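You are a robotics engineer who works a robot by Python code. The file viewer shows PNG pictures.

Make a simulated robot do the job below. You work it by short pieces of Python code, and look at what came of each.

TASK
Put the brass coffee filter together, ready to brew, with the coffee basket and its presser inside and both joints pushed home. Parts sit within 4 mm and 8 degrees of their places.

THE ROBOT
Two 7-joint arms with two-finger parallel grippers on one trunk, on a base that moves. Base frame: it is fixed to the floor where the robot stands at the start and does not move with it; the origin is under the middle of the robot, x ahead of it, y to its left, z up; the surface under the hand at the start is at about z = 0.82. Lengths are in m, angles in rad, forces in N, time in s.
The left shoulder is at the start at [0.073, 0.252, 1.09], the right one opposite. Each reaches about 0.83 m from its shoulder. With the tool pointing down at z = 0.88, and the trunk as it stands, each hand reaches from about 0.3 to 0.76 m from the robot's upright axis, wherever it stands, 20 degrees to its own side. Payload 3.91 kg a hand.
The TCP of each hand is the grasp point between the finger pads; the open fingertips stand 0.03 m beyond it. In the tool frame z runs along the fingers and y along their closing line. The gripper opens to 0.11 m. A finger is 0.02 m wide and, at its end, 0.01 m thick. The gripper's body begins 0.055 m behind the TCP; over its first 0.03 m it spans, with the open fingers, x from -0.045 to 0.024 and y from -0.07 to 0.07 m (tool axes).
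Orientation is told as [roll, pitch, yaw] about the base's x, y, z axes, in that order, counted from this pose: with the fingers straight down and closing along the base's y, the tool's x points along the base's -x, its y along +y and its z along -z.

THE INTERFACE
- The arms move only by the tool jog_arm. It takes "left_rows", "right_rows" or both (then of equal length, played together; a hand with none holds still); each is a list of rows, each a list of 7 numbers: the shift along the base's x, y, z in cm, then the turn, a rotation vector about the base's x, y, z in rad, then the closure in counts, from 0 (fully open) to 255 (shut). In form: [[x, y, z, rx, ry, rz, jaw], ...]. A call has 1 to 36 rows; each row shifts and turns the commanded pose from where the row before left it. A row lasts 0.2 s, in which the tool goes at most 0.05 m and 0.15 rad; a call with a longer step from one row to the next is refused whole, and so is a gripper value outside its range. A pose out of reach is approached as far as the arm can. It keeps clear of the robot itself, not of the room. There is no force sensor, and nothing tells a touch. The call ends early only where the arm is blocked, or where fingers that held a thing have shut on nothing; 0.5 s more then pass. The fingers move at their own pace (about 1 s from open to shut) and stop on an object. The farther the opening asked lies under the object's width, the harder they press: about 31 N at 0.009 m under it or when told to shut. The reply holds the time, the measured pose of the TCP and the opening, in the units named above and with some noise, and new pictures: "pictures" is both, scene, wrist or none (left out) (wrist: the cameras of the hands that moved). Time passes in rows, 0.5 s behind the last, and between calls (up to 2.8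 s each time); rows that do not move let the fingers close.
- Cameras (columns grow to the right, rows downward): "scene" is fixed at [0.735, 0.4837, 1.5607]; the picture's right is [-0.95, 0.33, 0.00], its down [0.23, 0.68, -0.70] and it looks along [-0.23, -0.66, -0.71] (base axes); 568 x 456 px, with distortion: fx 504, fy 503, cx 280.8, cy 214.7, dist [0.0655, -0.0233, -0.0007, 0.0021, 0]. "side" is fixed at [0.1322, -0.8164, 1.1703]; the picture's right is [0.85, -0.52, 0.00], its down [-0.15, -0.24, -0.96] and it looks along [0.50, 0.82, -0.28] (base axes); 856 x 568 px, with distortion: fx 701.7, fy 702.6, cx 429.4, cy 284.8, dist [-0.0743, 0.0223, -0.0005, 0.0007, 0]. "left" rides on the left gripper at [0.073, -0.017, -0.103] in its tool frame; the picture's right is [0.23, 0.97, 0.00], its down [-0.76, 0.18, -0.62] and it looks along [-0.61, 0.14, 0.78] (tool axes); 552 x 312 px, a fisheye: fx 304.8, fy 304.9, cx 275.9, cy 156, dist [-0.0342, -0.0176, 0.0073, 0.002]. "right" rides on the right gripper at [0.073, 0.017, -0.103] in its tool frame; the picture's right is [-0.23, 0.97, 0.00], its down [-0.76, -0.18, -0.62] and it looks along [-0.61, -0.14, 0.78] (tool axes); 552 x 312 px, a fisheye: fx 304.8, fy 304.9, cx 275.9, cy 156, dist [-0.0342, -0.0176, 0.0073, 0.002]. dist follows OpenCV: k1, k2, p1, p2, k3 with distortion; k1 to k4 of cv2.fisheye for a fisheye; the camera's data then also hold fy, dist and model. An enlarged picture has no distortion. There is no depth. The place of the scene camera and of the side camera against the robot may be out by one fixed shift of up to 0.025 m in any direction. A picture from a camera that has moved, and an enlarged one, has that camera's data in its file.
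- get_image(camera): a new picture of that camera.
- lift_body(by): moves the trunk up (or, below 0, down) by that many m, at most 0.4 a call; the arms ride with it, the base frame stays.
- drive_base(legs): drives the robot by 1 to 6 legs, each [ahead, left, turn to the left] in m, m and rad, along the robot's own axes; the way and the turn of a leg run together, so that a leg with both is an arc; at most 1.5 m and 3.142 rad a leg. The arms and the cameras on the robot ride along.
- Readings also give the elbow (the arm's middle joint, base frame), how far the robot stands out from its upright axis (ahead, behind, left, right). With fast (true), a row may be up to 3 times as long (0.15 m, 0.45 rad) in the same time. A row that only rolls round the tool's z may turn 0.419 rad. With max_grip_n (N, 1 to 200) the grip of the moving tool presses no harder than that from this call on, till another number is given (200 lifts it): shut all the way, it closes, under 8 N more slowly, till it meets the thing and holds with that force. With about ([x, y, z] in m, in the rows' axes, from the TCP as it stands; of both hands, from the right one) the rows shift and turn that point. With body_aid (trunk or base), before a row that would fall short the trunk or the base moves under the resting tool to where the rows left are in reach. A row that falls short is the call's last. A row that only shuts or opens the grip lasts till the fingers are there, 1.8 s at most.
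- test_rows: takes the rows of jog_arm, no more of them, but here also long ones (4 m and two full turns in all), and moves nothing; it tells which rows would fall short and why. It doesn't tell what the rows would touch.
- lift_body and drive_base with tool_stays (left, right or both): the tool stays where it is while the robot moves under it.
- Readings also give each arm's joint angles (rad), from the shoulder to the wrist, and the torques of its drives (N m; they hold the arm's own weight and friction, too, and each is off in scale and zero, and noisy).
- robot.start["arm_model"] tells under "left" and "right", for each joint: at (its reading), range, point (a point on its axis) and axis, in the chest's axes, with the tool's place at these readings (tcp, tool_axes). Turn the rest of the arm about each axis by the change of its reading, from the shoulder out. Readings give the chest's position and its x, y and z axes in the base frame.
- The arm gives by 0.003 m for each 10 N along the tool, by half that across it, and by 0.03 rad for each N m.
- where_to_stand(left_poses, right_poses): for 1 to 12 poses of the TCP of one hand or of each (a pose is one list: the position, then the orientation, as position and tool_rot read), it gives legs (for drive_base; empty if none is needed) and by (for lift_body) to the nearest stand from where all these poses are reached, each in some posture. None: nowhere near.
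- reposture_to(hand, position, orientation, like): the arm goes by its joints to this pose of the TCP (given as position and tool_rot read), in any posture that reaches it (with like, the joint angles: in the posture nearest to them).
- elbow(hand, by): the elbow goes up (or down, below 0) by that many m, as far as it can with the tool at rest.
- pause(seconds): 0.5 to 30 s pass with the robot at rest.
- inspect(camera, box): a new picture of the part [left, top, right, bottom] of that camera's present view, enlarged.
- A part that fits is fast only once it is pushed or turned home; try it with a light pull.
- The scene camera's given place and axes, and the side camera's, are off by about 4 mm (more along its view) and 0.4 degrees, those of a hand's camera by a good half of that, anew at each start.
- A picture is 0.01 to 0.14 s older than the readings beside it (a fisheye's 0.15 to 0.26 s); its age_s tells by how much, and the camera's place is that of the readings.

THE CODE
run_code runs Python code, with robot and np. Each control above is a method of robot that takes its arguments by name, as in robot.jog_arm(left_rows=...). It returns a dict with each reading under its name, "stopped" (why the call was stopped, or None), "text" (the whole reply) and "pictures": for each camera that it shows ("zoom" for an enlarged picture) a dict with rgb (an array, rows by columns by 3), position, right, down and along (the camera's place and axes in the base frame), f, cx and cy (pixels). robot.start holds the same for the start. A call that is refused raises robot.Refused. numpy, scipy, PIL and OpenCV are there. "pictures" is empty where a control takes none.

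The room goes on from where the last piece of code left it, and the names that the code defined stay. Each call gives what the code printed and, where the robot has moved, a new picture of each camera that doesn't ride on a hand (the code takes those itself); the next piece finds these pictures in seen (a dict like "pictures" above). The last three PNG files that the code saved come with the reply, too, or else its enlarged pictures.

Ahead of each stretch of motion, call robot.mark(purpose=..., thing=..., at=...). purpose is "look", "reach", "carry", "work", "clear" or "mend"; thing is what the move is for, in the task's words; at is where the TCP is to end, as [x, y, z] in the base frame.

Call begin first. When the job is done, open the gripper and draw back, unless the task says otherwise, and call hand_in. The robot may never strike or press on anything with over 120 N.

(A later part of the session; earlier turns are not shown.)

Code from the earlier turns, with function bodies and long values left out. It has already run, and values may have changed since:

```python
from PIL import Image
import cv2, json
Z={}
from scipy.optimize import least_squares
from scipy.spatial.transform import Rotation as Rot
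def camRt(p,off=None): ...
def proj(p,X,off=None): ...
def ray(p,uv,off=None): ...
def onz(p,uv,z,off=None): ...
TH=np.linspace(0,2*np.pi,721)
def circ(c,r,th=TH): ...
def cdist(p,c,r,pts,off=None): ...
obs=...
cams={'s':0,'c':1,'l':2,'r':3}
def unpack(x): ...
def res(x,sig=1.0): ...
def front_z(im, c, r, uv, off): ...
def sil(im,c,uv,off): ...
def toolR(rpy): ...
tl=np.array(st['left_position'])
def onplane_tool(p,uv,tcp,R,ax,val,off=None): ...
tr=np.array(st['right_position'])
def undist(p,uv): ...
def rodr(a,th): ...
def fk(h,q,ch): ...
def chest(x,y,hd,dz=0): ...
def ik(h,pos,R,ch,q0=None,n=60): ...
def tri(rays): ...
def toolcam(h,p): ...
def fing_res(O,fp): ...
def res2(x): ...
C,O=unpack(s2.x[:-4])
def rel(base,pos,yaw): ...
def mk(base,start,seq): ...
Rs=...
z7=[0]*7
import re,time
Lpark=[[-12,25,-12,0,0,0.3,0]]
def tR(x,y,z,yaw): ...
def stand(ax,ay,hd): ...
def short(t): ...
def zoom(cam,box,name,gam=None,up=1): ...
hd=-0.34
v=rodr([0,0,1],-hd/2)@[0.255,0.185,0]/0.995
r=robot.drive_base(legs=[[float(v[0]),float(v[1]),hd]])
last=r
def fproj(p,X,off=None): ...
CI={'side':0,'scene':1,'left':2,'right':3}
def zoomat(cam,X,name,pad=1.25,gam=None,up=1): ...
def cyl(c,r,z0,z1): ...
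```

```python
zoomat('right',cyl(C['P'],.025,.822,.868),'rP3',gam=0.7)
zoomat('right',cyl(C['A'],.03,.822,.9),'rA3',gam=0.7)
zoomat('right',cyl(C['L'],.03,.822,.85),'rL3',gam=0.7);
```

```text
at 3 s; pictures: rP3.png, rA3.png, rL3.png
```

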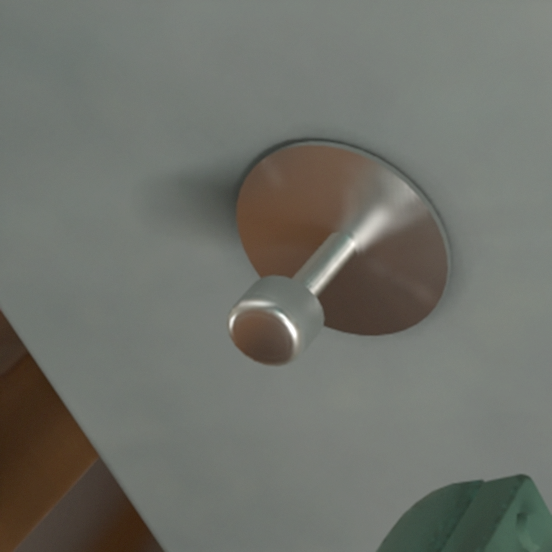

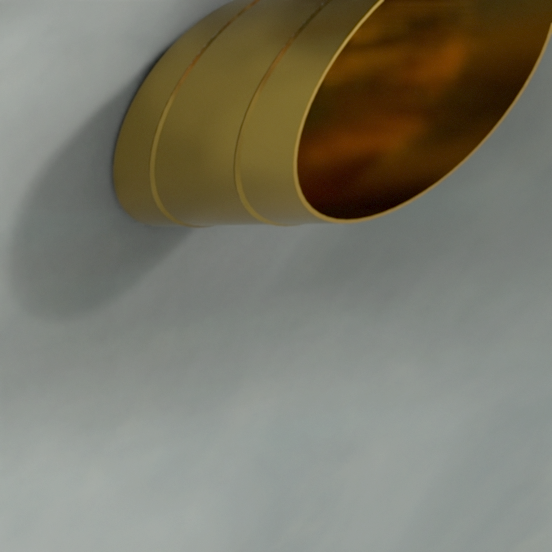

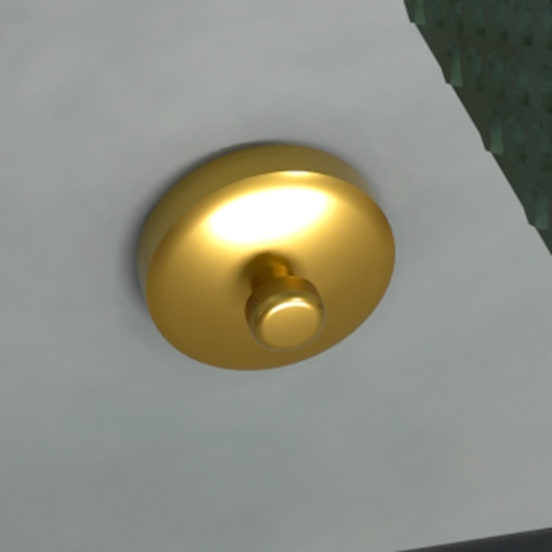

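```python
obs['B'].update(lB3=[(122,350),(412,400),(238,242),(295,505)],sB2=[(291,86),(583,99),(420,60),(455,126)],cB2=[(205/2,372/2),(690/2,275/2),(515/2,127/2),(380/2,526/2)])
obs['L']={'sL2':[(176,288),(712,322),(500,391),(300,366)],'cL2':[(131,236),(417.5,190),(302,104),(245,324)],'lL3':[(157,248),(372,458),(255,146),(471,355),(240,405)],'rL3':[(146,288),(395,253),(250,370),(297,170)]}
obs['K'].update(rK3=[(161,305),(410,316),(280,198),(290,426)],sK2=[(211,152),(643,180),(395,84),(455,249)])
obs['P'].update(rP3=[(237,212),(375,335),(447,266),(312,142)])
obs['A'].update(rA3=[(294,165),(347,222),(378,3),(480,150)])
def shot(im): return (im[0],)+tuple(np.round(Z[im]['position'],4))
def bundle():
    global C,O,ZT,SH,FP
    shots=sorted({shot(im) for n in obs for im in obs[n] if im[0] in 'lr'}); nm=list(obs)
    def un(x):
        k=4*len(nm); return {n:x[4*i:4*i+4] for i,n in enumerate(nm)},x[k:k+24].reshape(4,6),x[k+24:k+28],{s_:x[k+28+6*i:k+34+6*i] for i,s_ in enumerate(shots)}
    def f(x):
        C,O,e,S=un(x); r=[]
        for n in nm:
            for im,pts in obs[n].items():
                r+=list(cdist(Z[im],C[n][:3],C[n][3],pts,O[cams[im[0]]]+S.get(shot(im),0))/0.8)
        for i in range(4): r+=list(O[i,:3]/(0.015 if i<2 else 0.0025))+list(O[i,3:]/(0.006 if i<2 else 0.004))
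        for v in S.values(): r+=list(v[:3]/0.0005)+list(v[3:]/0.0015)
        r+=fing_res(O,e[:3])
        for n,im,rr,pt in [('A','sA',0.027,(432,486)),('B','sB2',0.024,(420,530)),('K','sK2',0.024,(440,511)),('P','sC',0.021,(450,521)),('L','sL2',0.0302,(480,491))]:
            r+=list(cdist(Z[im],[C[n][0],C[n][1],e[3]],rr,[pt],O[0])/2)
        return np.array(r)
    x0=np.r_[np.concatenate([C[n] for n in nm]),O.ravel(),0.0098,0.0012,0.03,0.822,np.zeros(6*len(shots))]
    s=least_squares(f,x0,x_scale=0.001,diff_step=None,max_nfev=15); C,O,e,SH=un(s.x); ZT=e[3]; FP=e[:3]
    sd=np.sqrt(np.diag(np.linalg.inv(s.jac.T@s.jac)))
    for i,n in enumerate(nm): print(n,C[n],sd[4*i:4*i+4]*1000)
    print(O,e,s.cost); print(np.array(list(SH.values())))
bundle()
```

```text
A [0.6006 0.1748 0.8951 0.0291] [0.7983 0.6282 1.4963 0.0807]
B [ 0.8737 -0.0059  0.9042  0.0291] [1.1566 0.5542 1.5031 0.0829]
K [ 0.6061 -0.2426  0.8531  0.0256] [0.809  0.6244 1.5533 0.0695]
P [ 0.5105 -0.3877  0.8217  0.0221] [0.8149 0.9238 1.5981 0.0787]
L [ 0.7962 -0.1377  0.8308  0.0303] [1.0669 0.5871 1.596  0.077 ]
[[-0.0146  0.0118  0.0055  0.0024 -0.0006 -0.0013]
 [ 0.0129  0.0103  0.0034  0.0078  0.0005 -0.0001]
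 [ 0.0011 -0.0015  0.0056  0.0036  0.0022 -0.0038]
 [ 0.0012  0.0004 -0.002   0.001  -0.0047  0.0039]] [0.0097 0.0011 0.0297 0.8189] 33.18114360393691
[[ 0.0001  0.0001  0.0005  0.0012  0.0001 -0.0006]
 [ 0.0001 -0.0003 -0.     -0.0008 -0.0001  0.0004]
 [-0.0001 -0.      0.0001 -0.0004 -0.0001 -0.0005]
 [-0.0002  0.0003 -0.0004  0.0009  0.0002  0.0006]]
at 3 s; pictures: none, as the robot has not moved
```

```python
from scipy.interpolate import CubicSpline, PchipInterpolator, BSpline
cmd={h:{'p':np.array(last[h+'_position']),'R':toolR([0,0,-0.3375]),'w':0.11} for h in ['left','right']}
def jaw(w): return float(np.clip(round(255*(1-w/0.11)),0,255))
def plan(h,wps,yaw=None,w=None,n=None,vmax=0.046,R=None,wspan=(0,1),rspan=(0,1)):
    c=cmd[h]; P=np.vstack([c['p']]+[np.array(q,float) for q in wps]); k=min(2,len(P)-1)
    kn=np.r_[[0]*k,np.linspace(0,1,len(P)-k+1),[1]*k]; D=BSpline(kn,P,k)(np.linspace(0,1,600))
    sl=np.r_[0,np.cumsum(np.linalg.norm(np.diff(D,axis=0),axis=1))]+np.arange(600)*1e-12
    R1=R if R is not None else (c['R'] if yaw is None else toolR([0,0,yaw])); rv=Rot.from_matrix(R1@c['R'].T).as_rotvec()
    w1=c['w'] if w is None else w; N=n or 1
    while True:
        v=np.minimum(1,np.minimum((np.arange(N)+0.7)/2.5,(N-np.arange(N)-0.4)/3.0)); u=np.r_[0,np.cumsum(v)]/v.sum()
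        ur=np.clip((u-rspan[0])/(rspan[1]-rspan[0]),0,1)
        if np.diff(u).max()*sl[-1]<=vmax and np.diff(ur).max()*np.linalg.norm(rv)<=0.145: break
        N+=1
    Q=np.c_[[np.interp(u*sl[-1],sl,D[:,i]) for i in range(3)]].T
    uw=np.clip((np.arange(N+1)/N-wspan[0])/(wspan[1]-wspan[0]),0,1)
    rows=[[float(x) for x in list((Q[i+1]-Q[i])*100)+list(rv*(ur[i+1]-ur[i]))]+[jaw(c['w']+(w1-c['w'])*uw[i+1])] for i in range(N)]
    return rows,{'p':P[-1].copy(),'R':R1,'w':w1}
LOG=[]
def run(left=None,right=None,test=False,**kw):
    global last
    a={}; N=max(len(x[0]) for x in (left,right) if x)
    for h,x in (('left',left),('right',right)):
        if x: a[h+'_rows']=x[0]+[[0]*6+[x[0][-1][6]]]*(N-len(x[0]))
    if test: t=robot.test_rows(**a)['text']; print(N,'rows',t); return t.startswith('every')
    last=robot.jog_arm(**a,**kw)
    for h,x in (('left',left),('right',right)):
        if x:
            cmd[h]=x[1]; e=(np.array(last[h+'_position'])-cmd[h]['p'])*1000
            er=Rot.from_matrix(toolR(last[h+'_tool_rot'])@cmd[h]['R'].T).as_rotvec()
            print(h,'t',last['time'],'pos',last[h+'_position'],'err mm',e.round(1),'rot',last[h+'_tool_rot'],'rerr',er.round(3),'w',last[h+'_grip_width'],'\n  q',last[h+'_joint angles'],'tau',last[h+'_joint torques'],'elbow',last[h+'_elbow'],'chest',last['chest position'])
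    if last['stopped']: print('STOPPED',last['stopped'],last['text'])
    LOG.append(last); return last
tgt=[C['B'][0]-0.001,C['B'][1],0.945]
pl=plan('left',[[0.845,0.02,1.04],tgt],yaw=-0.45,w=0.085)
if run(left=pl,test=True):
    robot.mark(purpose='reach',thing='upper chamber of the brass coffee filter',at=[float(v) for v in tgt])
    run(left=pl)
    zoomat('left',cyl(C['B'],.03,.87,.905),'lB4',gam=0.7)
    zoom('side',[510,170,630,310],'s4',0.7)
```

```text
9 rows every row is in reach
left t 5.1 pos [0.8713, -0.0074, 0.9446] err mm [-1.4 -1.5 -0.4] rot [0.004, 0.0, -0.449] rerr [ 0.004 -0.002  0.001] w 0.0853 
  q [2.208, -0.031, -1.646, 0.735, -1.447, 1.599, -2.489] tau [14.22, 0.99, 5.01, -0.27, -0.13, 0.03, 0.01] elbow [0.7049, 0.2513, 1.1223] chest [0.3081, 0.1683, 1.0994]
at 5 s; pictures: scene, side, lB4.png, s4.png
```

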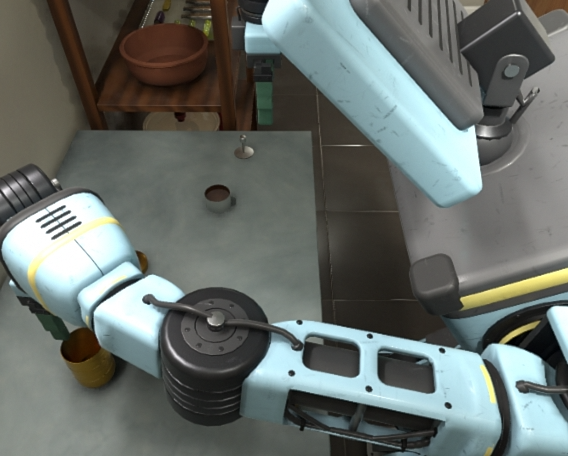

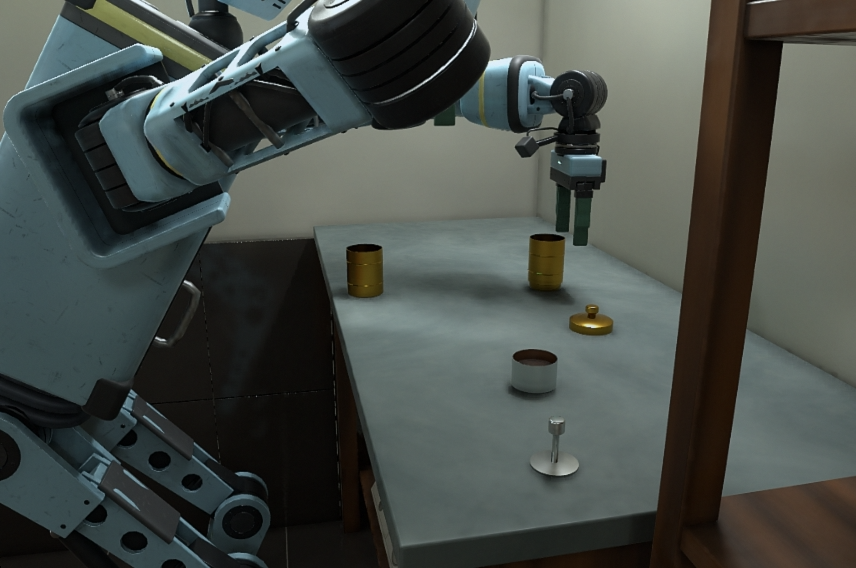

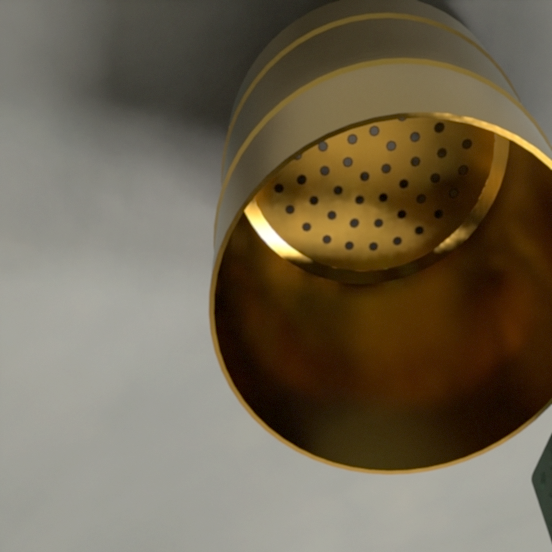

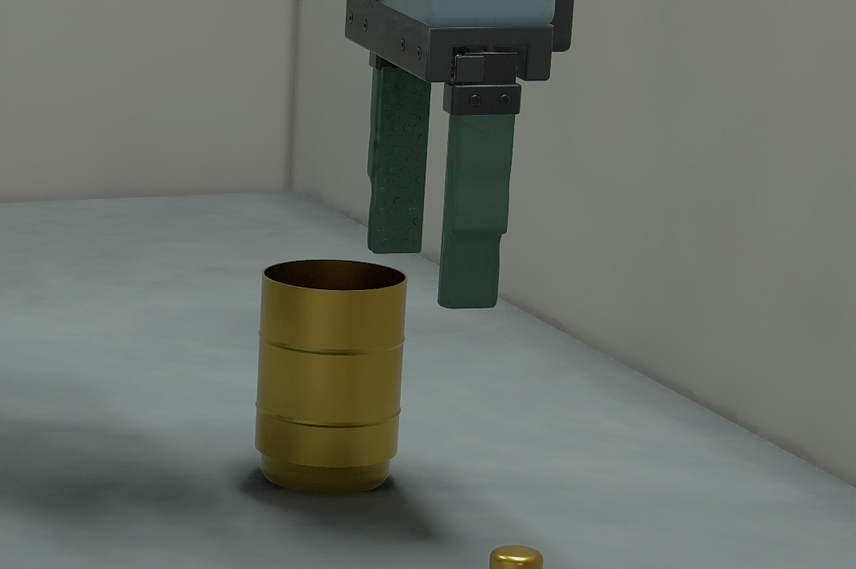

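```python
def fit1(ob,r,z=None,x0=None,show=True):
    def f(x):
        c=[x[0],x[1],x[2] if z is None else z]
        return np.concatenate([cdist(Z[im],c,r,pts,O[cams[im[0]]]) for im,pts in ob.items()])
    im=list(ob)[0]; 
    if x0 is None: x0=onz(Z[im],ob[im],z if z else 0.9,O[cams[im[0]]]).mean(0)
    s=least_squares(f,np.array(x0[:3 if z is None else 2],float),x_scale=0.001)
    if show: print(list(ob),s.x,'res',s.fun.round(1))
    return s.x
b=fit1({'lB4':[(209,305),(390,474),(425,112),(280,163),(500,443)],'s4':[(262,271),(407,277),(335,259),(335,291)]},0.0291)
zoomat('left',cyl(b,.03,.87,.905),'lB5',gam=0.7)
zoomat('scene',cyl(b,.03,.82,.905),'cB5',gam=0.7)
zoomat('side',cyl(b,.03,.82,.93),'sB5',gam=0.7);
```

```text
['lB4', 's4'] [0.8697 0.0159 0.9097] res [  8.3   2.9 -15.   -1.6  -5.5  50.  -14.4   4.7   3.9]
at 5 s; pictures: lB5.png, cB5.png, sB5.png
```

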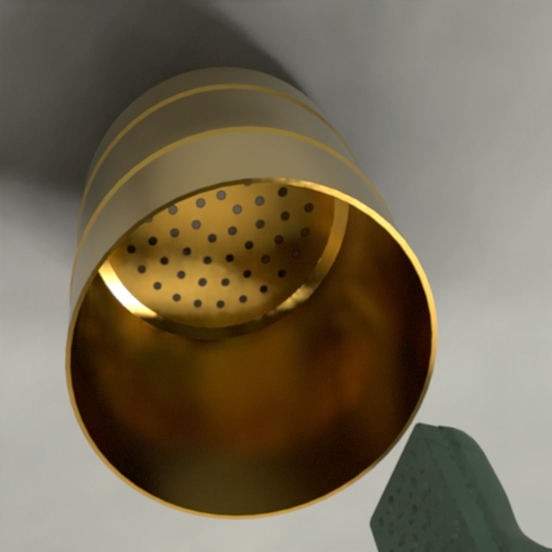

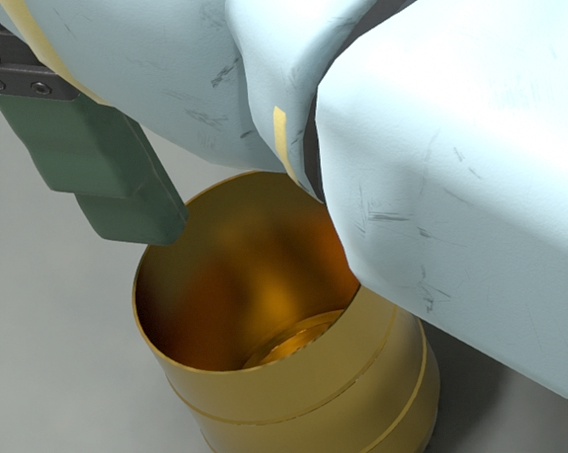

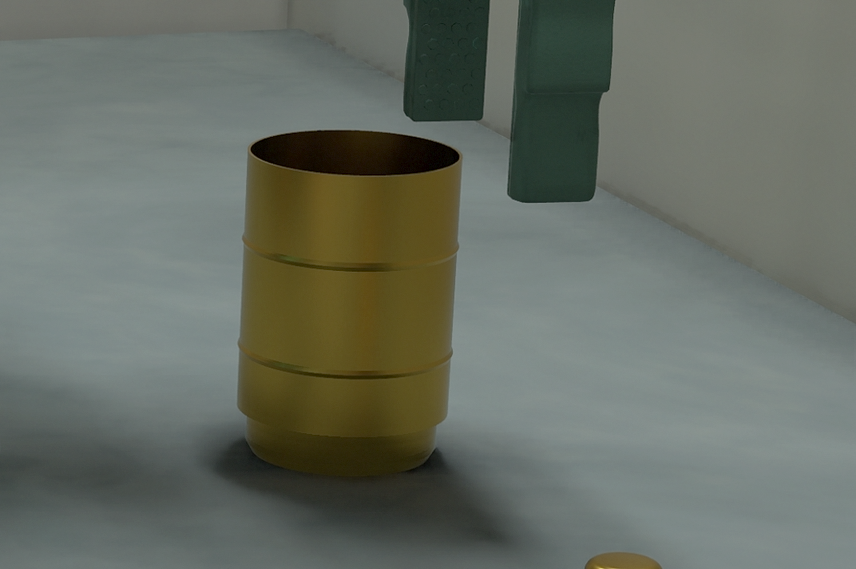

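```python
fit1({'lB5':[(66,362),(438,335),(270,177),(235,520)]},0.0291,0.904)
fit1({'sB5':[(247,149),(463,157),(345,129),(365,176)]},0.0291,0.904)
b=fit1({'cB5':[(132,298),(215,375),(262,170),(320,338)]},0.0291,0.904)
zoomat('left',cyl(b,.035,.87,.905),'lB6',gam=0.7)
zoomat('scene',cyl(b,.03,.82,.905),'cB6',gam=0.7)
zoomat('side',cyl(b,.03,.82,.93),'sB6',gam=0.7);
print(Z['lB5']['position'],Z['lB6']['position'])
```

```text
['lB5'] [0.8731 0.014 ] res [2.9 2.9 2.1 4.3]
['sB5'] [0.8723 0.0495] res [0.5 0.5 0.3 0. ]
['cB5'] [0.8712 0.0526] res [-0.2 -0.4 -0.9 -0.6]
[0.7981 0.0095 1.0486] [0.7981 0.0095 1.0486]
at 5 s; pictures: lB6.png, cB6.png, sB6.png
```

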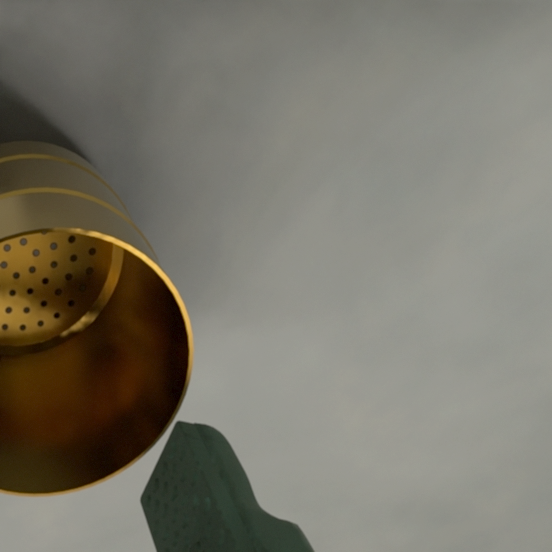

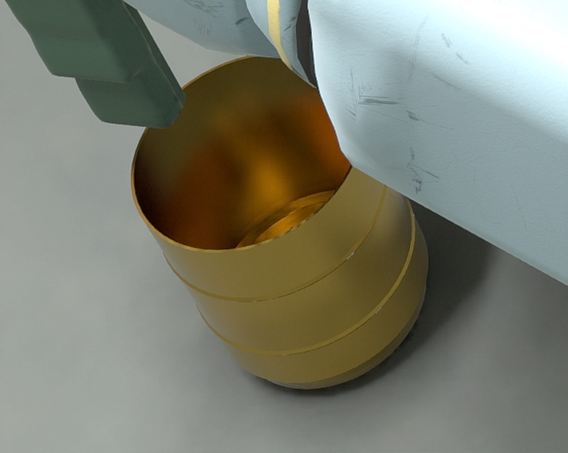

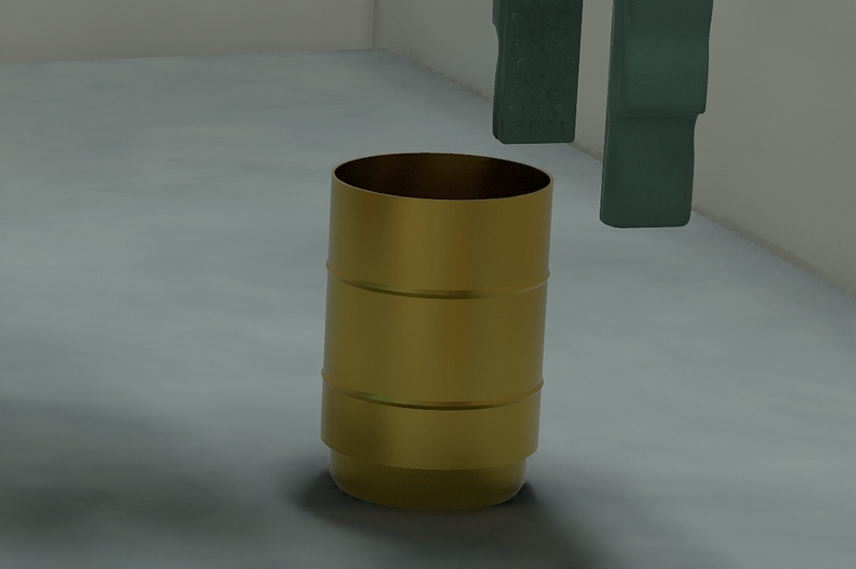

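```python
last=robot.pause(seconds=0.5); print(last['time'],last['left_position'],last['left_tool_rot'])
zoomat('left',cyl(b,.035,.87,.905),'lB6',gam=0.7)
zoomat('scene',cyl(b,.03,.82,.905),'cB6',gam=0.7)
zoomat('side',cyl(b,.03,.82,.93),'sB6',gam=0.7);
```

```text
5.7 [0.871, -0.0075, 0.9449] [0.004, 0.0, -0.449]
at 6 s; pictures: scene, side, lB6.png, cB6.png, sB6.png
```

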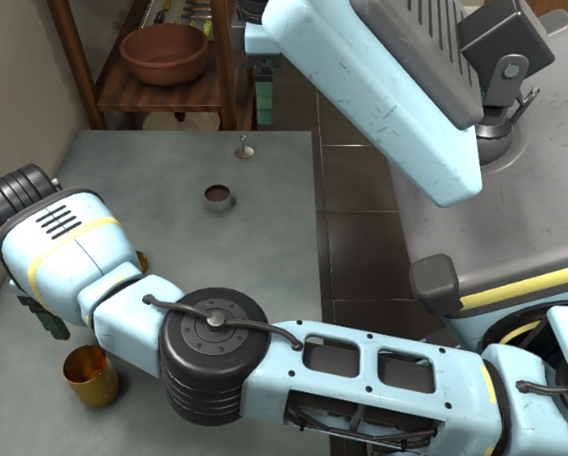

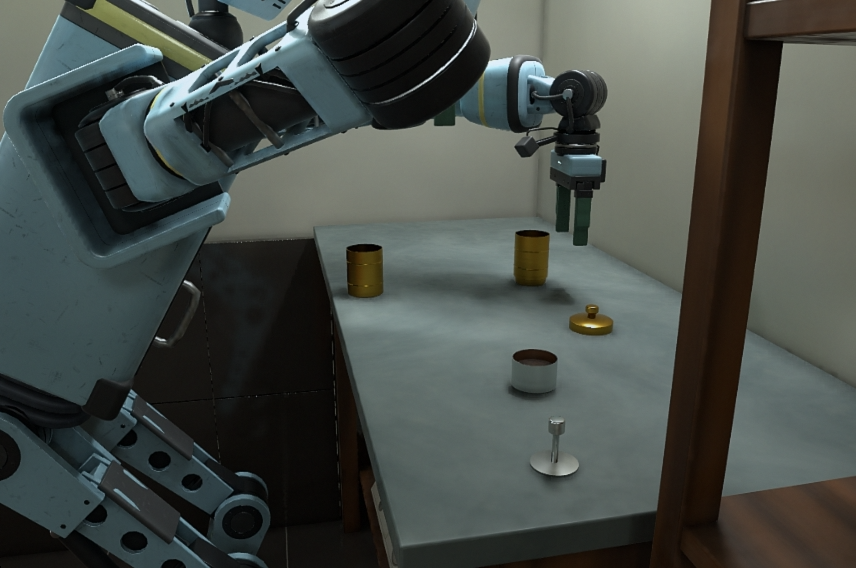

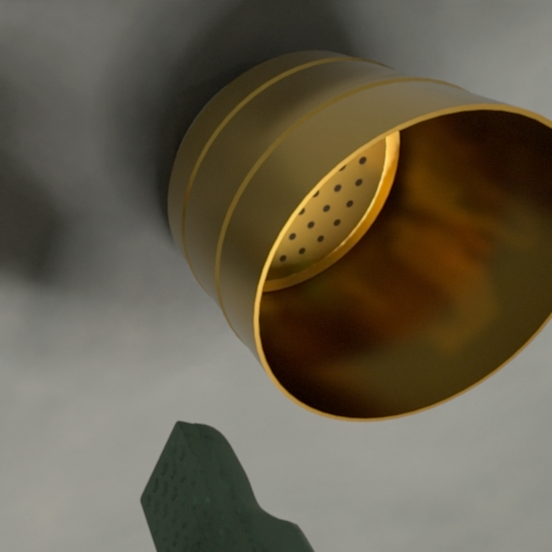

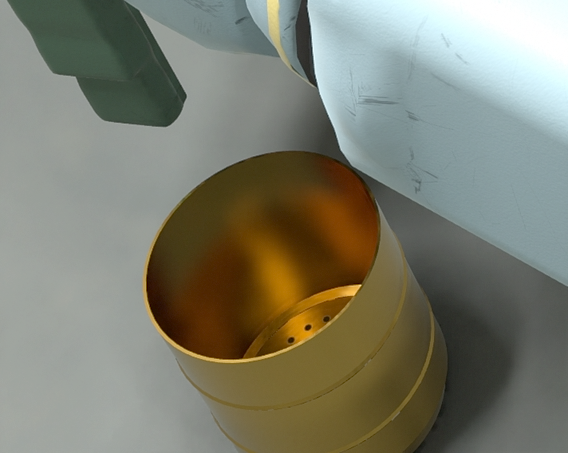

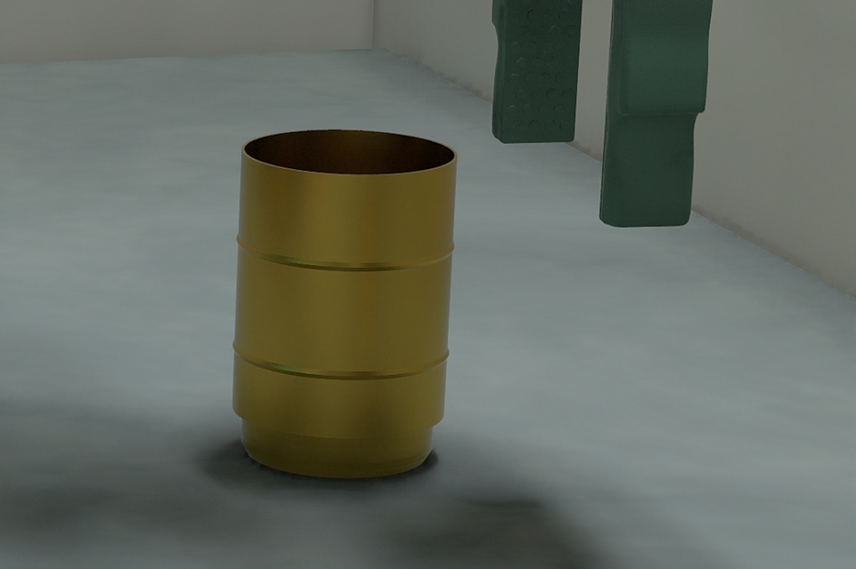

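```python
obs['B2']={'lB6':[(254,320),(365,421),(485,104),(330,174),(500,369)],'cB6':[(143,285),(228,362),(298,151),(382,226)],'sB6':[(241,150),(457,156),(340,129),(358,175)]}
for k,v in obs['B2'].items(): b=fit1({k:v},0.0291,0.904)
C['B2']=np.r_[b,0.904,0.0291]
bundle()
tp=np.array(last['left_position']);Rt=toolR(last['left_tool_rot'])
print(onplane_tool(Z['sB6'],[(502,143),(575,142),(538,143)],tp,Rt,1,0.0437,O[0])*1000)
print(onplane_tool(Z['sB6'],[(608,227),(691,224),(650,227)],tp,Rt,1,-0.051,O[0])*1000)
print(Rt.T@(Z['lB6']['position']-tp))
```

```text
['lB6'] [0.8694 0.0847] res [2.1 2.5 2.9 0.1 3.5]
['cB6'] [0.8693 0.0839] res [ 0.3 -0.8 -0.8  0.3]
['sB6'] [0.8704 0.0859] res [ 0.1  0.1  0.  -0. ]
A [0.6005 0.1741 0.8964 0.029 ] [0.6799 0.4959 1.2869 0.0648]
B [ 0.8729 -0.0062  0.9057  0.029 ] [0.8097 0.4264 1.2783 0.0646]
K [ 0.6059 -0.2424  0.8546  0.0255] [0.682  0.4925 1.3101 0.0557]
P [ 0.5104 -0.3871  0.8232  0.0221] [0.7374 0.7127 1.3498 0.0683]
L [ 0.7956 -0.1378  0.8325  0.0302] [0.7777 0.4471 1.3254 0.0586]
B2 [0.8684 0.0837 0.906  0.029 ] [0.8069 0.4555 1.2699 0.0995]
[[-0.0152  0.0107  0.0069  0.0023 -0.0011 -0.0008]
 [ 0.0133  0.0095  0.0045  0.0076  0.0009 -0.0007]
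 [ 0.0014 -0.0016  0.0055  0.0044  0.0041 -0.0035]
 [ 0.0012  0.0003 -0.0022  0.0019 -0.0049  0.0036]] [0.0098 0.0011 0.0297 0.8206] 37.75186592438569
[[ 0.0001  0.0002  0.0004  0.0012  0.     -0.0004]
 [-0.0001 -0.0004 -0.0001 -0.001   0.0003  0.    ]
 [ 0.0001 -0.0003  0.0003 -0.0002  0.0001  0.0002]
 [-0.      0.0001  0.0002  0.0001 -0.0002 -0.0005]
 [-0.0003  0.0006 -0.0007  0.0009  0.0003  0.0004]]
[[10.4495 43.7    29.469 ]
 [-9.2336 43.7    29.6418]
 [ 0.7438 43.7    29.6869]]
[[ 10.807  -51.      29.3477]
 [ -9.8246 -51.      29.1058]
 [  0.3521 -51.      29.6039]]
[ 0.0732 -0.016  -0.104 ]
at 6 s; pictures: none, as the robot has not moved
```

```python
g=[C['B2'][0]+0.0012,C['B2'][1]+0.0012,0.900]
pl=plan('left',[[0.872,0.03,0.962],[g[0],g[1],0.962],[g[0],g[1],0.93],g],vmax=0.03)
print(np.cumsum(np.array(pl[0])[:,:3],0)/100+cmd['left']['p'])
if run(left=pl,test=True):
    robot.mark(purpose='reach',thing='upper chamber of the brass coffee filter',at=[float(v) for v in g])
    run(left=pl)
    zoom('left',[130,20,440,280],'lB7',0.7)
    zoomat('side',cyl(g,.04,.82,.95),'sB7',gam=0.7)
```

```text
[[0.8725 0.0009 0.9481]
 [0.8721 0.0177 0.9547]
 [0.8713 0.0435 0.961 ]
 [0.8702 0.07   0.9609]
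 [0.8696 0.0849 0.9426]
 [0.8696 0.0849 0.9195]
 [0.8696 0.0849 0.9053]
 [0.8696 0.0849 0.9   ]]
8 rows every row is in reach
left t 7.8 pos [0.8691, 0.0836, 0.8999] err mm [-0.5 -1.3 -0.1] rot [0.004, 0.0, -0.447] rerr [ 0.004 -0.002  0.003] w 0.0853 
  q [2.164, 0.314, -1.693, 1.216, -1.48, 1.499, -2.356] tau [13.5, 0.56, 6.99, -0.07, -0.15, 0.03, 0.0] elbow [0.74, 0.3652, 1.1117] chest [0.3081, 0.1676, 1.1029]
at 8 s; pictures: scene, side, lB7.png, sB7.png
```

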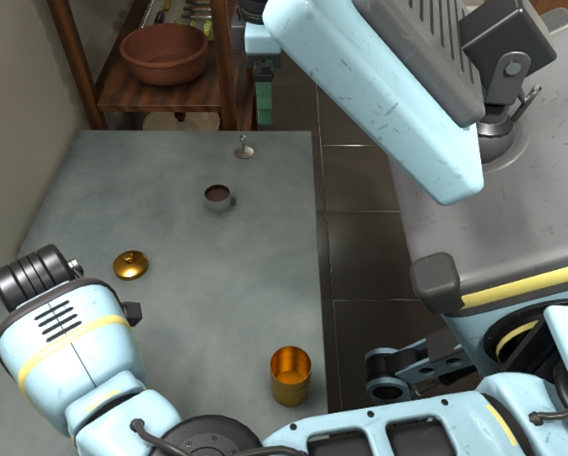

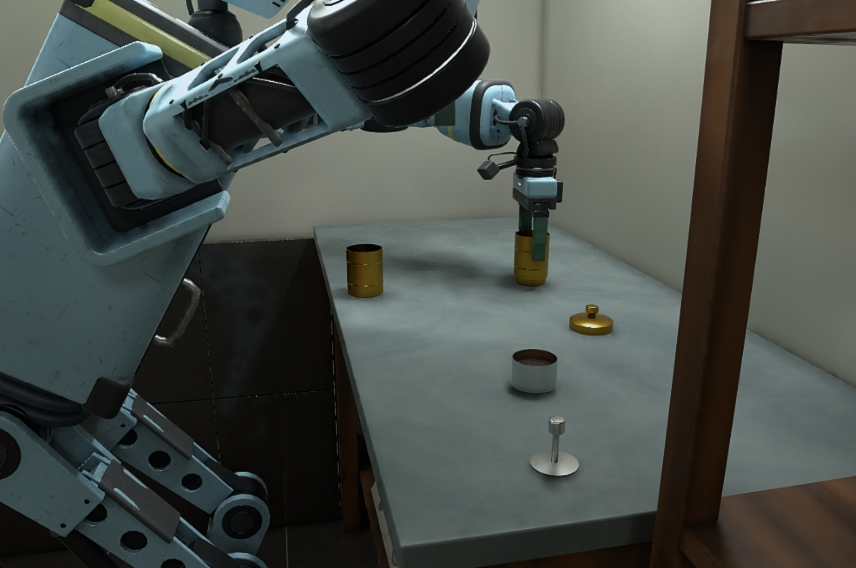

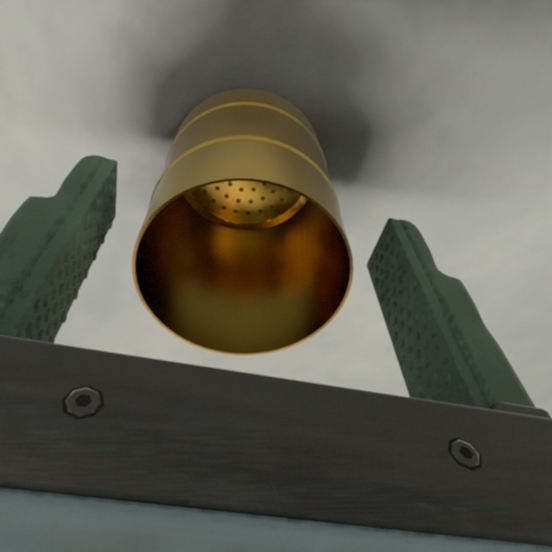

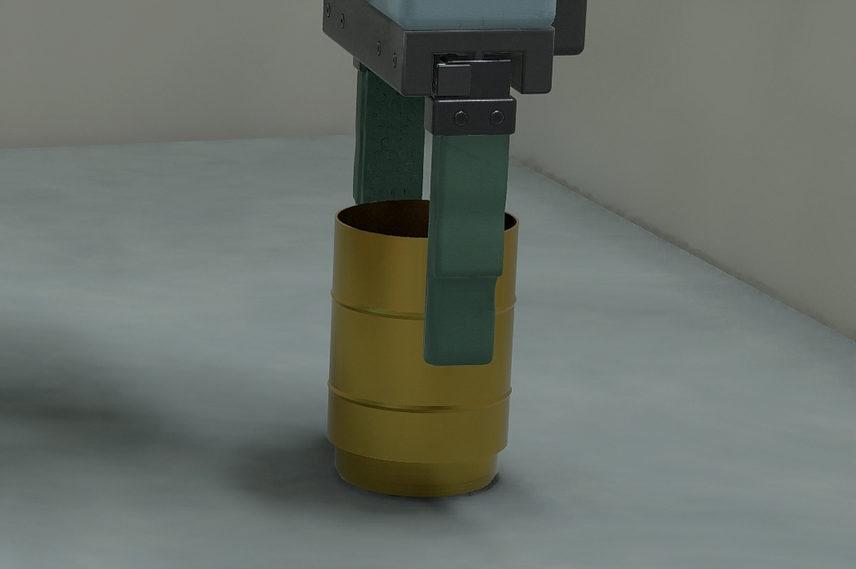

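```python
obs['B2']['lB7']=[(132,262),(353,262),(245,178),(243,354)]
def grip(h,w,**kw):
    c=dict(cmd[h]);c['w']=w; return run(**{h:([[0]*6+[jaw(w)]],c)},**kw)
grip('left',0.0)
if 0.05<last['left_grip_width']<0.062:
    a=[C['A'][0]+0.0006,C['A'][1]+0.0013,0.982]
    pl=plan('left',[[g[0],g[1],0.97],[0.72,0.135,1.012],[a[0],a[1],1.012],a],vmax=0.042)
    if run(left=pl,test=True):
        robot.mark(purpose='carry',thing='upper chamber of the brass coffee filter',at=[float(v) for v in a])
        run(left=pl)
        zoomat('left',cyl(C['A'],.032,.89,.915),'lA8',gam=0.6,up=2)
        zoomat('side',cyl(C['A'],.035,.87,.95),'sA8',gam=0.6)
        zoomat('right',cyl(C['A'],.035,.87,.95),'rA8',gam=0.6)
```

```text
left t 8.8 pos [0.8689, 0.0836, 0.8997] err mm [-0.7 -1.3 -0.3] rot [0.004, 0.0, -0.449] rerr [ 0.004 -0.002  0.001] w 0.0569 
  q [2.164, 0.316, -1.693, 1.218, -1.48, 1.499, -2.356] tau [13.33, 0.63, 7.11, -0.25, -0.06, 0.1, -0.03] elbow [0.74, 0.3652, 1.1117] chest [0.3081, 0.1676, 1.1029]
11 rows every row is in reach
left t 11.4 pos [0.6006, 0.1763, 0.9809] err mm [-0.5  0.9 -1.1] rot [0.004, 0.0, -0.447] rerr [ 0.004 -0.002  0.003] w 0.0569 
  q [2.409, 0.585, -1.571, 2.335, -1.271, 1.52, -1.508] tau [8.55, -0.3, 6.51, -1.49, -0.11, 0.03, -0.04] elbow [0.7243, 0.456, 1.177] chest [0.3072, 0.1677, 1.101]
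at 11 s; pictures: scene, side, lA8.png, sA8.png, rA8.png
```

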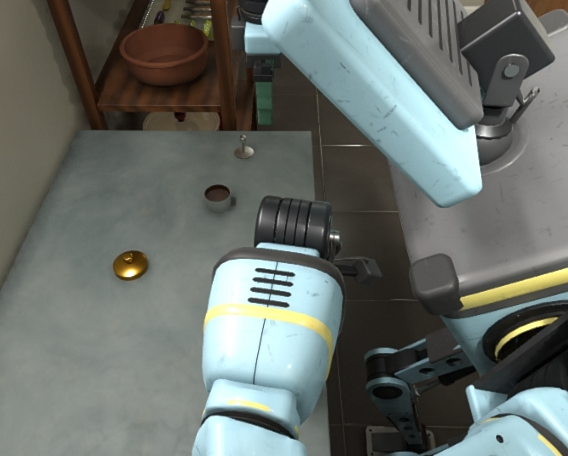

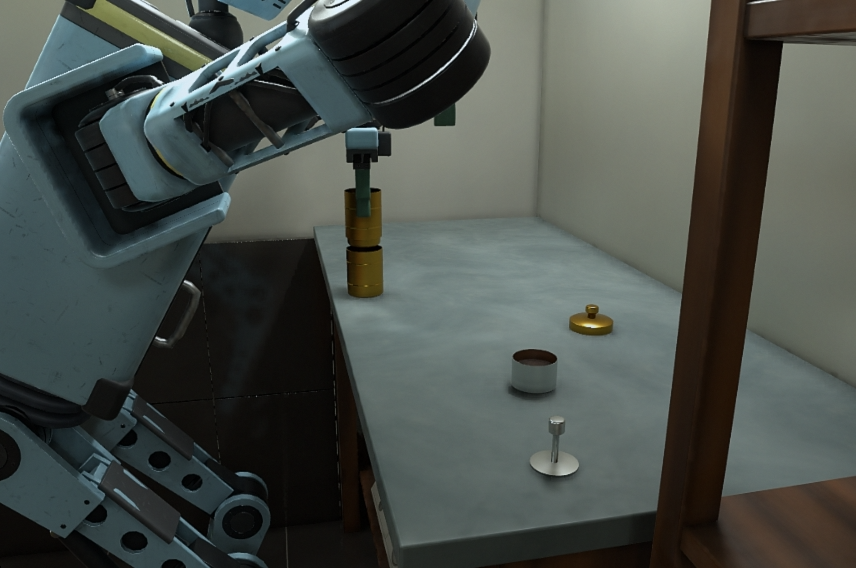

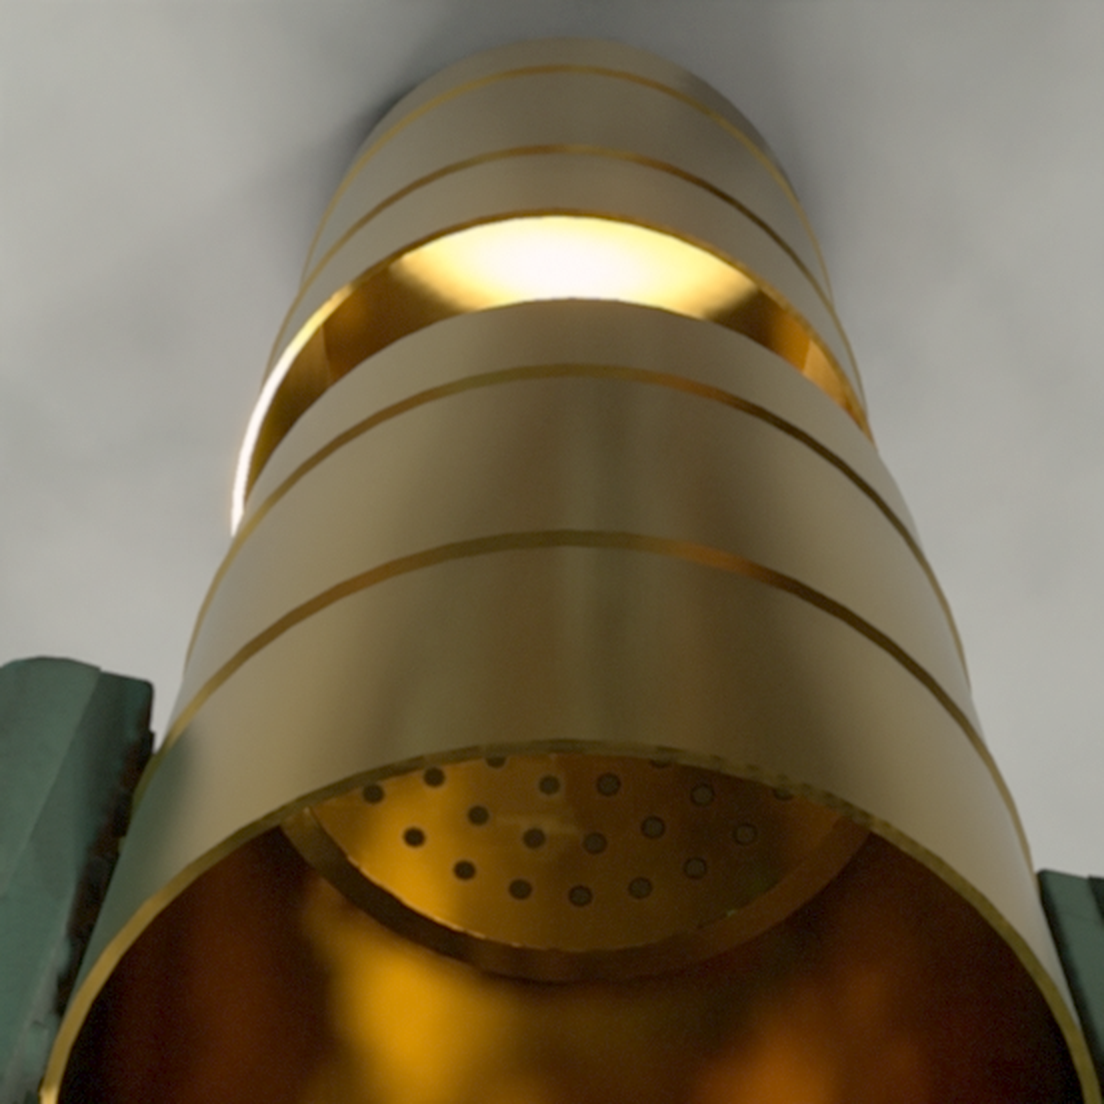

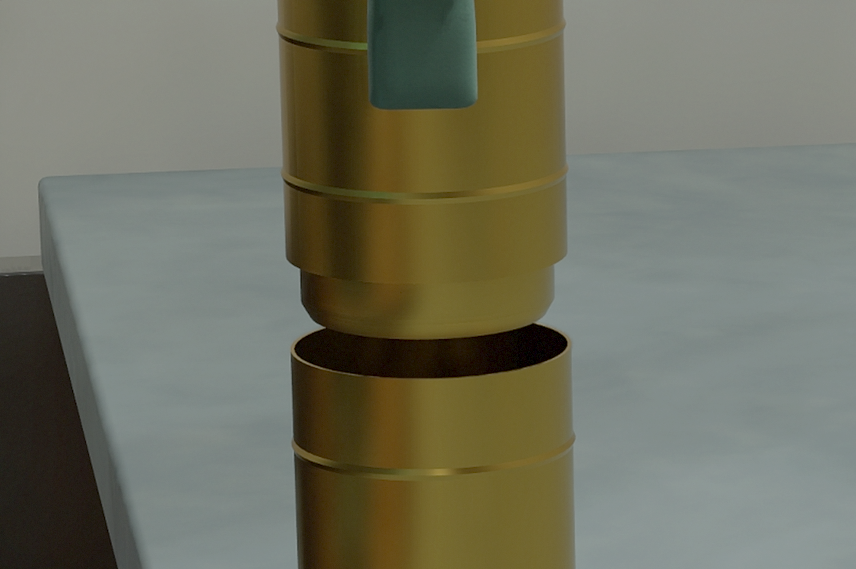

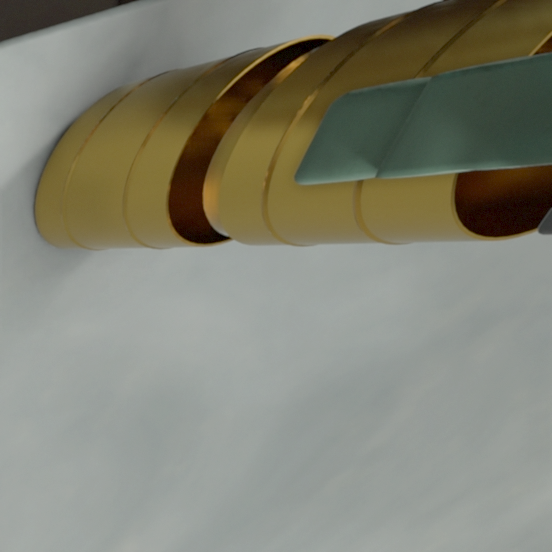

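```python
def h2(pts): return [((u+.5)/2-.5,(v+.5)/2-.5) for u,v in pts]
oA={'lA8':h2([(231,505),(265,385),(335,293),(560,208),(780,288),(866,418)]),'sA8':[(290,350),(572,345),(432,379)]}
oB={'lA8':h2([(580,297),(400,340),(270,455),(760,347),(860,430)]),'sA8':[(286,257),(567,253),(428,283)]}
fa=fit1(oA,0.029,x0=C['A']); fb=fit1(oB,0.029,x0=C['A'][:3]+[0,0,.017]); print((fb-fa)*1000)
print([sil('sA8',fa,q,O[0]) for q in [(279,60),(564,60),(286,250),(567,247),(292,380),(572,375),(298,560),(575,560)]])
print([sil('lA8',fa,[q],O[2]) for q in h2([(315,240),(818,245),(283,335),(845,340),(205,600),(935,580),(165,730),(985,740)])])
```

```text
['lA8', 'sA8'] [0.5999 0.1745 0.8958] res [-1.6 -0.1  1.3  2.2  2.5 -1.8 -2.5  3.4 -2.3]
['lA8', 'sA8'] [0.6011 0.1757 0.9159] res [ 0.1 -0.3 -0.4 -0.6 -0.5  1.3 -1.   0.6]
[ 1.2117  1.1403 20.0973]
[array([-0.0286,  0.9567]), array([0.0292, 0.9557]), array([-0.0285,  0.9173]), array([0.0291, 0.9167]), array([-0.0282,  0.8898]), array([0.0296, 0.8895]), array([-0.0283,  0.8511]), array([0.0294, 0.8495])]
[array([0.0291, 0.8377]), array([-0.0291,  0.8318]), array([0.0288, 0.8702]), array([-0.0288,  0.8653]), array([0.0274, 0.93  ]), array([-0.0299,  0.9266]), array([0.0271, 0.9505]), array([-0.0297,  0.9526])]
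at 11 s; pictures: none, as the robot has not moved
```

```python
def force(h,r,r0):
    ch=(np.array(r['chest position']),np.array(r['chest axes']).T); p,R,P,Ax=fk(h,r[h+'_joint angles'],ch)
    J=np.cross(Ax,p-P); dt=np.array(r[h+'_joint torques'])-np.array(r0[h+'_joint torques'])
    W=np.array([1,1,1,1,3,3,3.]); return np.linalg.lstsq(J*W[:,None],dt*W,rcond=None)[0].round(1)
free=last
a2=cmd['left']['p']+[-0.0002,-0.00125,0]
pl=plan('left',[a2+[0,0,-0.002],a2+[0,0,-0.004],a2+[0,0,-0.019]],vmax=0.005)
robot.mark(purpose='work',thing='joint of the upper chamber and the lower cup',at=[float(v) for v in pl[1]['p']])
run(left=pl); print(force('left',last,free))
zoomat('left',cyl(C['A'],.032,.89,.915),'lA9',gam=0.6)
zoomat('side',cyl(C['A'],.035,.87,.95),'sA9',gam=0.6);
```

```text
left t 13.2 pos [0.5999, 0.1732, 0.9628] err mm [-1.  -1.  -0.2] rot [0.004, 0.0, -0.449] rerr [ 0.004 -0.002  0.001] w 0.0569 
  q [2.393, 0.578, -1.618, 2.346, -1.319, 1.487, -1.499] tau [8.32, 0.28, 6.27, -1.15, -0.18, 0.05, 0.0] elbow [0.7272, 0.4541, 1.1746] chest [0.308, 0.168, 1.0996]
[ 0.4  0.3 -0.9]
at 13 s; pictures: scene, side, lA9.png, sA9.png
```

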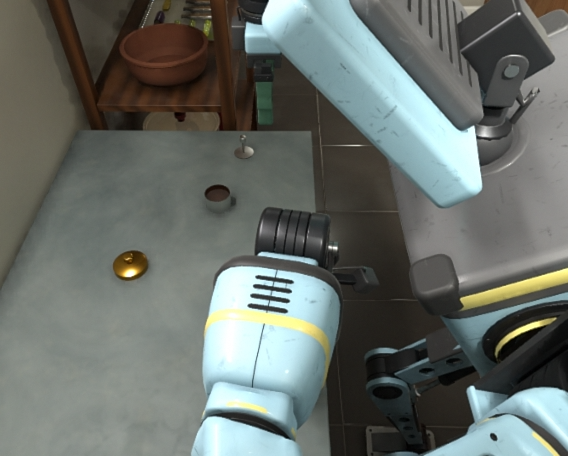

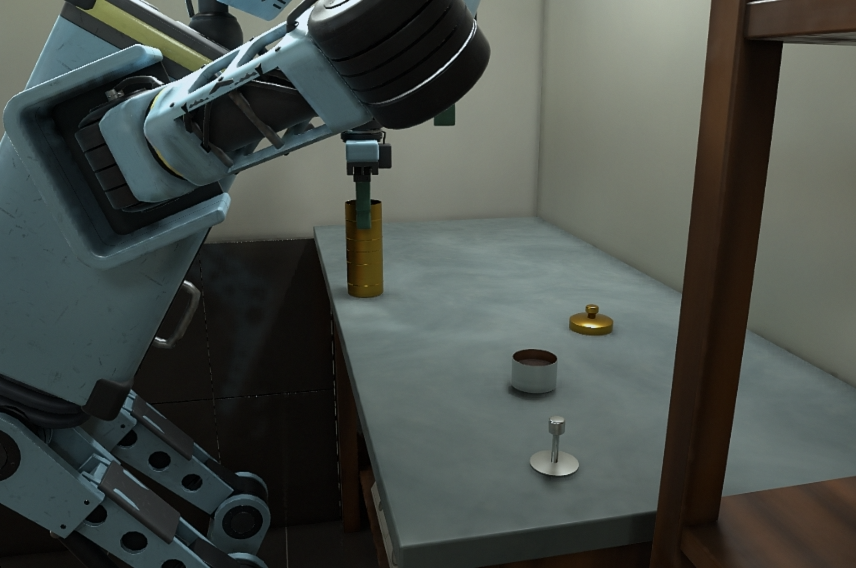

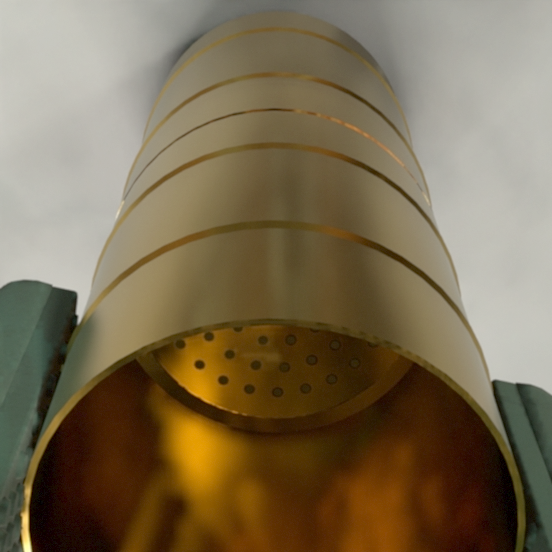

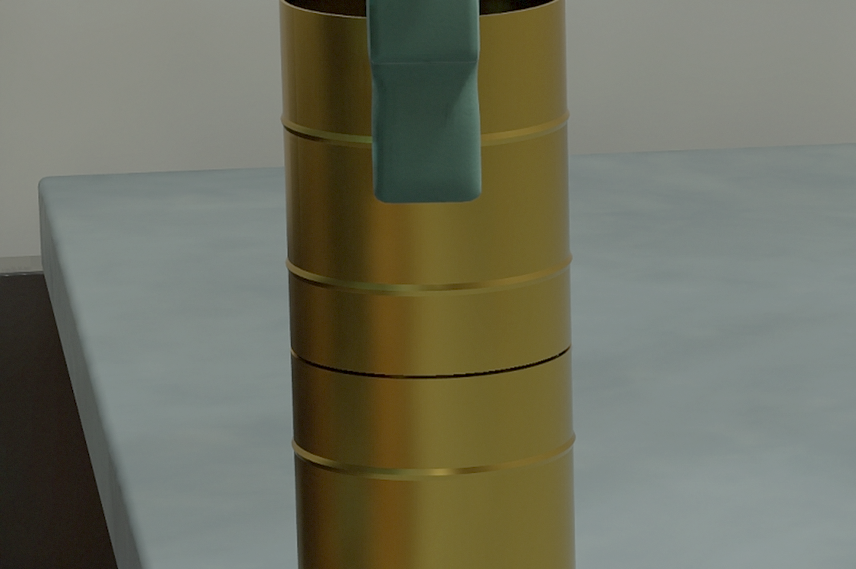

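```python
free=last
pl=plan('left',[cmd['left']['p']+[0,0,-0.011]],vmax=0.004)
robot.mark(purpose='work',thing='joint of the upper chamber and the lower cup',at=[0.600,0.1735,0.961])
run(left=pl); print(force('left',last,free))
zoomat('side',cyl(C['A'],.035,.87,.95),'sA10',gam=0.6);
```

```text
left t 14.4 pos [0.5998, 0.1731, 0.9624] err mm [-1.1 -1.1 10.4] rot [0.004, -0.004, -0.446] rerr [ 0.002 -0.005  0.004] w 0.057 
  q [2.388, 0.579, -1.616, 2.347, -1.328, 1.487, -1.496] tau [3.37, -0.96, -0.87, 0.58, -0.39, -0.21, -0.09] elbow [0.7267, 0.4532, 1.1711] chest [0.307, 0.1687, 1.1001]
[  0.7  -1.3 -24.1]
at 14 s; pictures: scene, side, sA10.png
```

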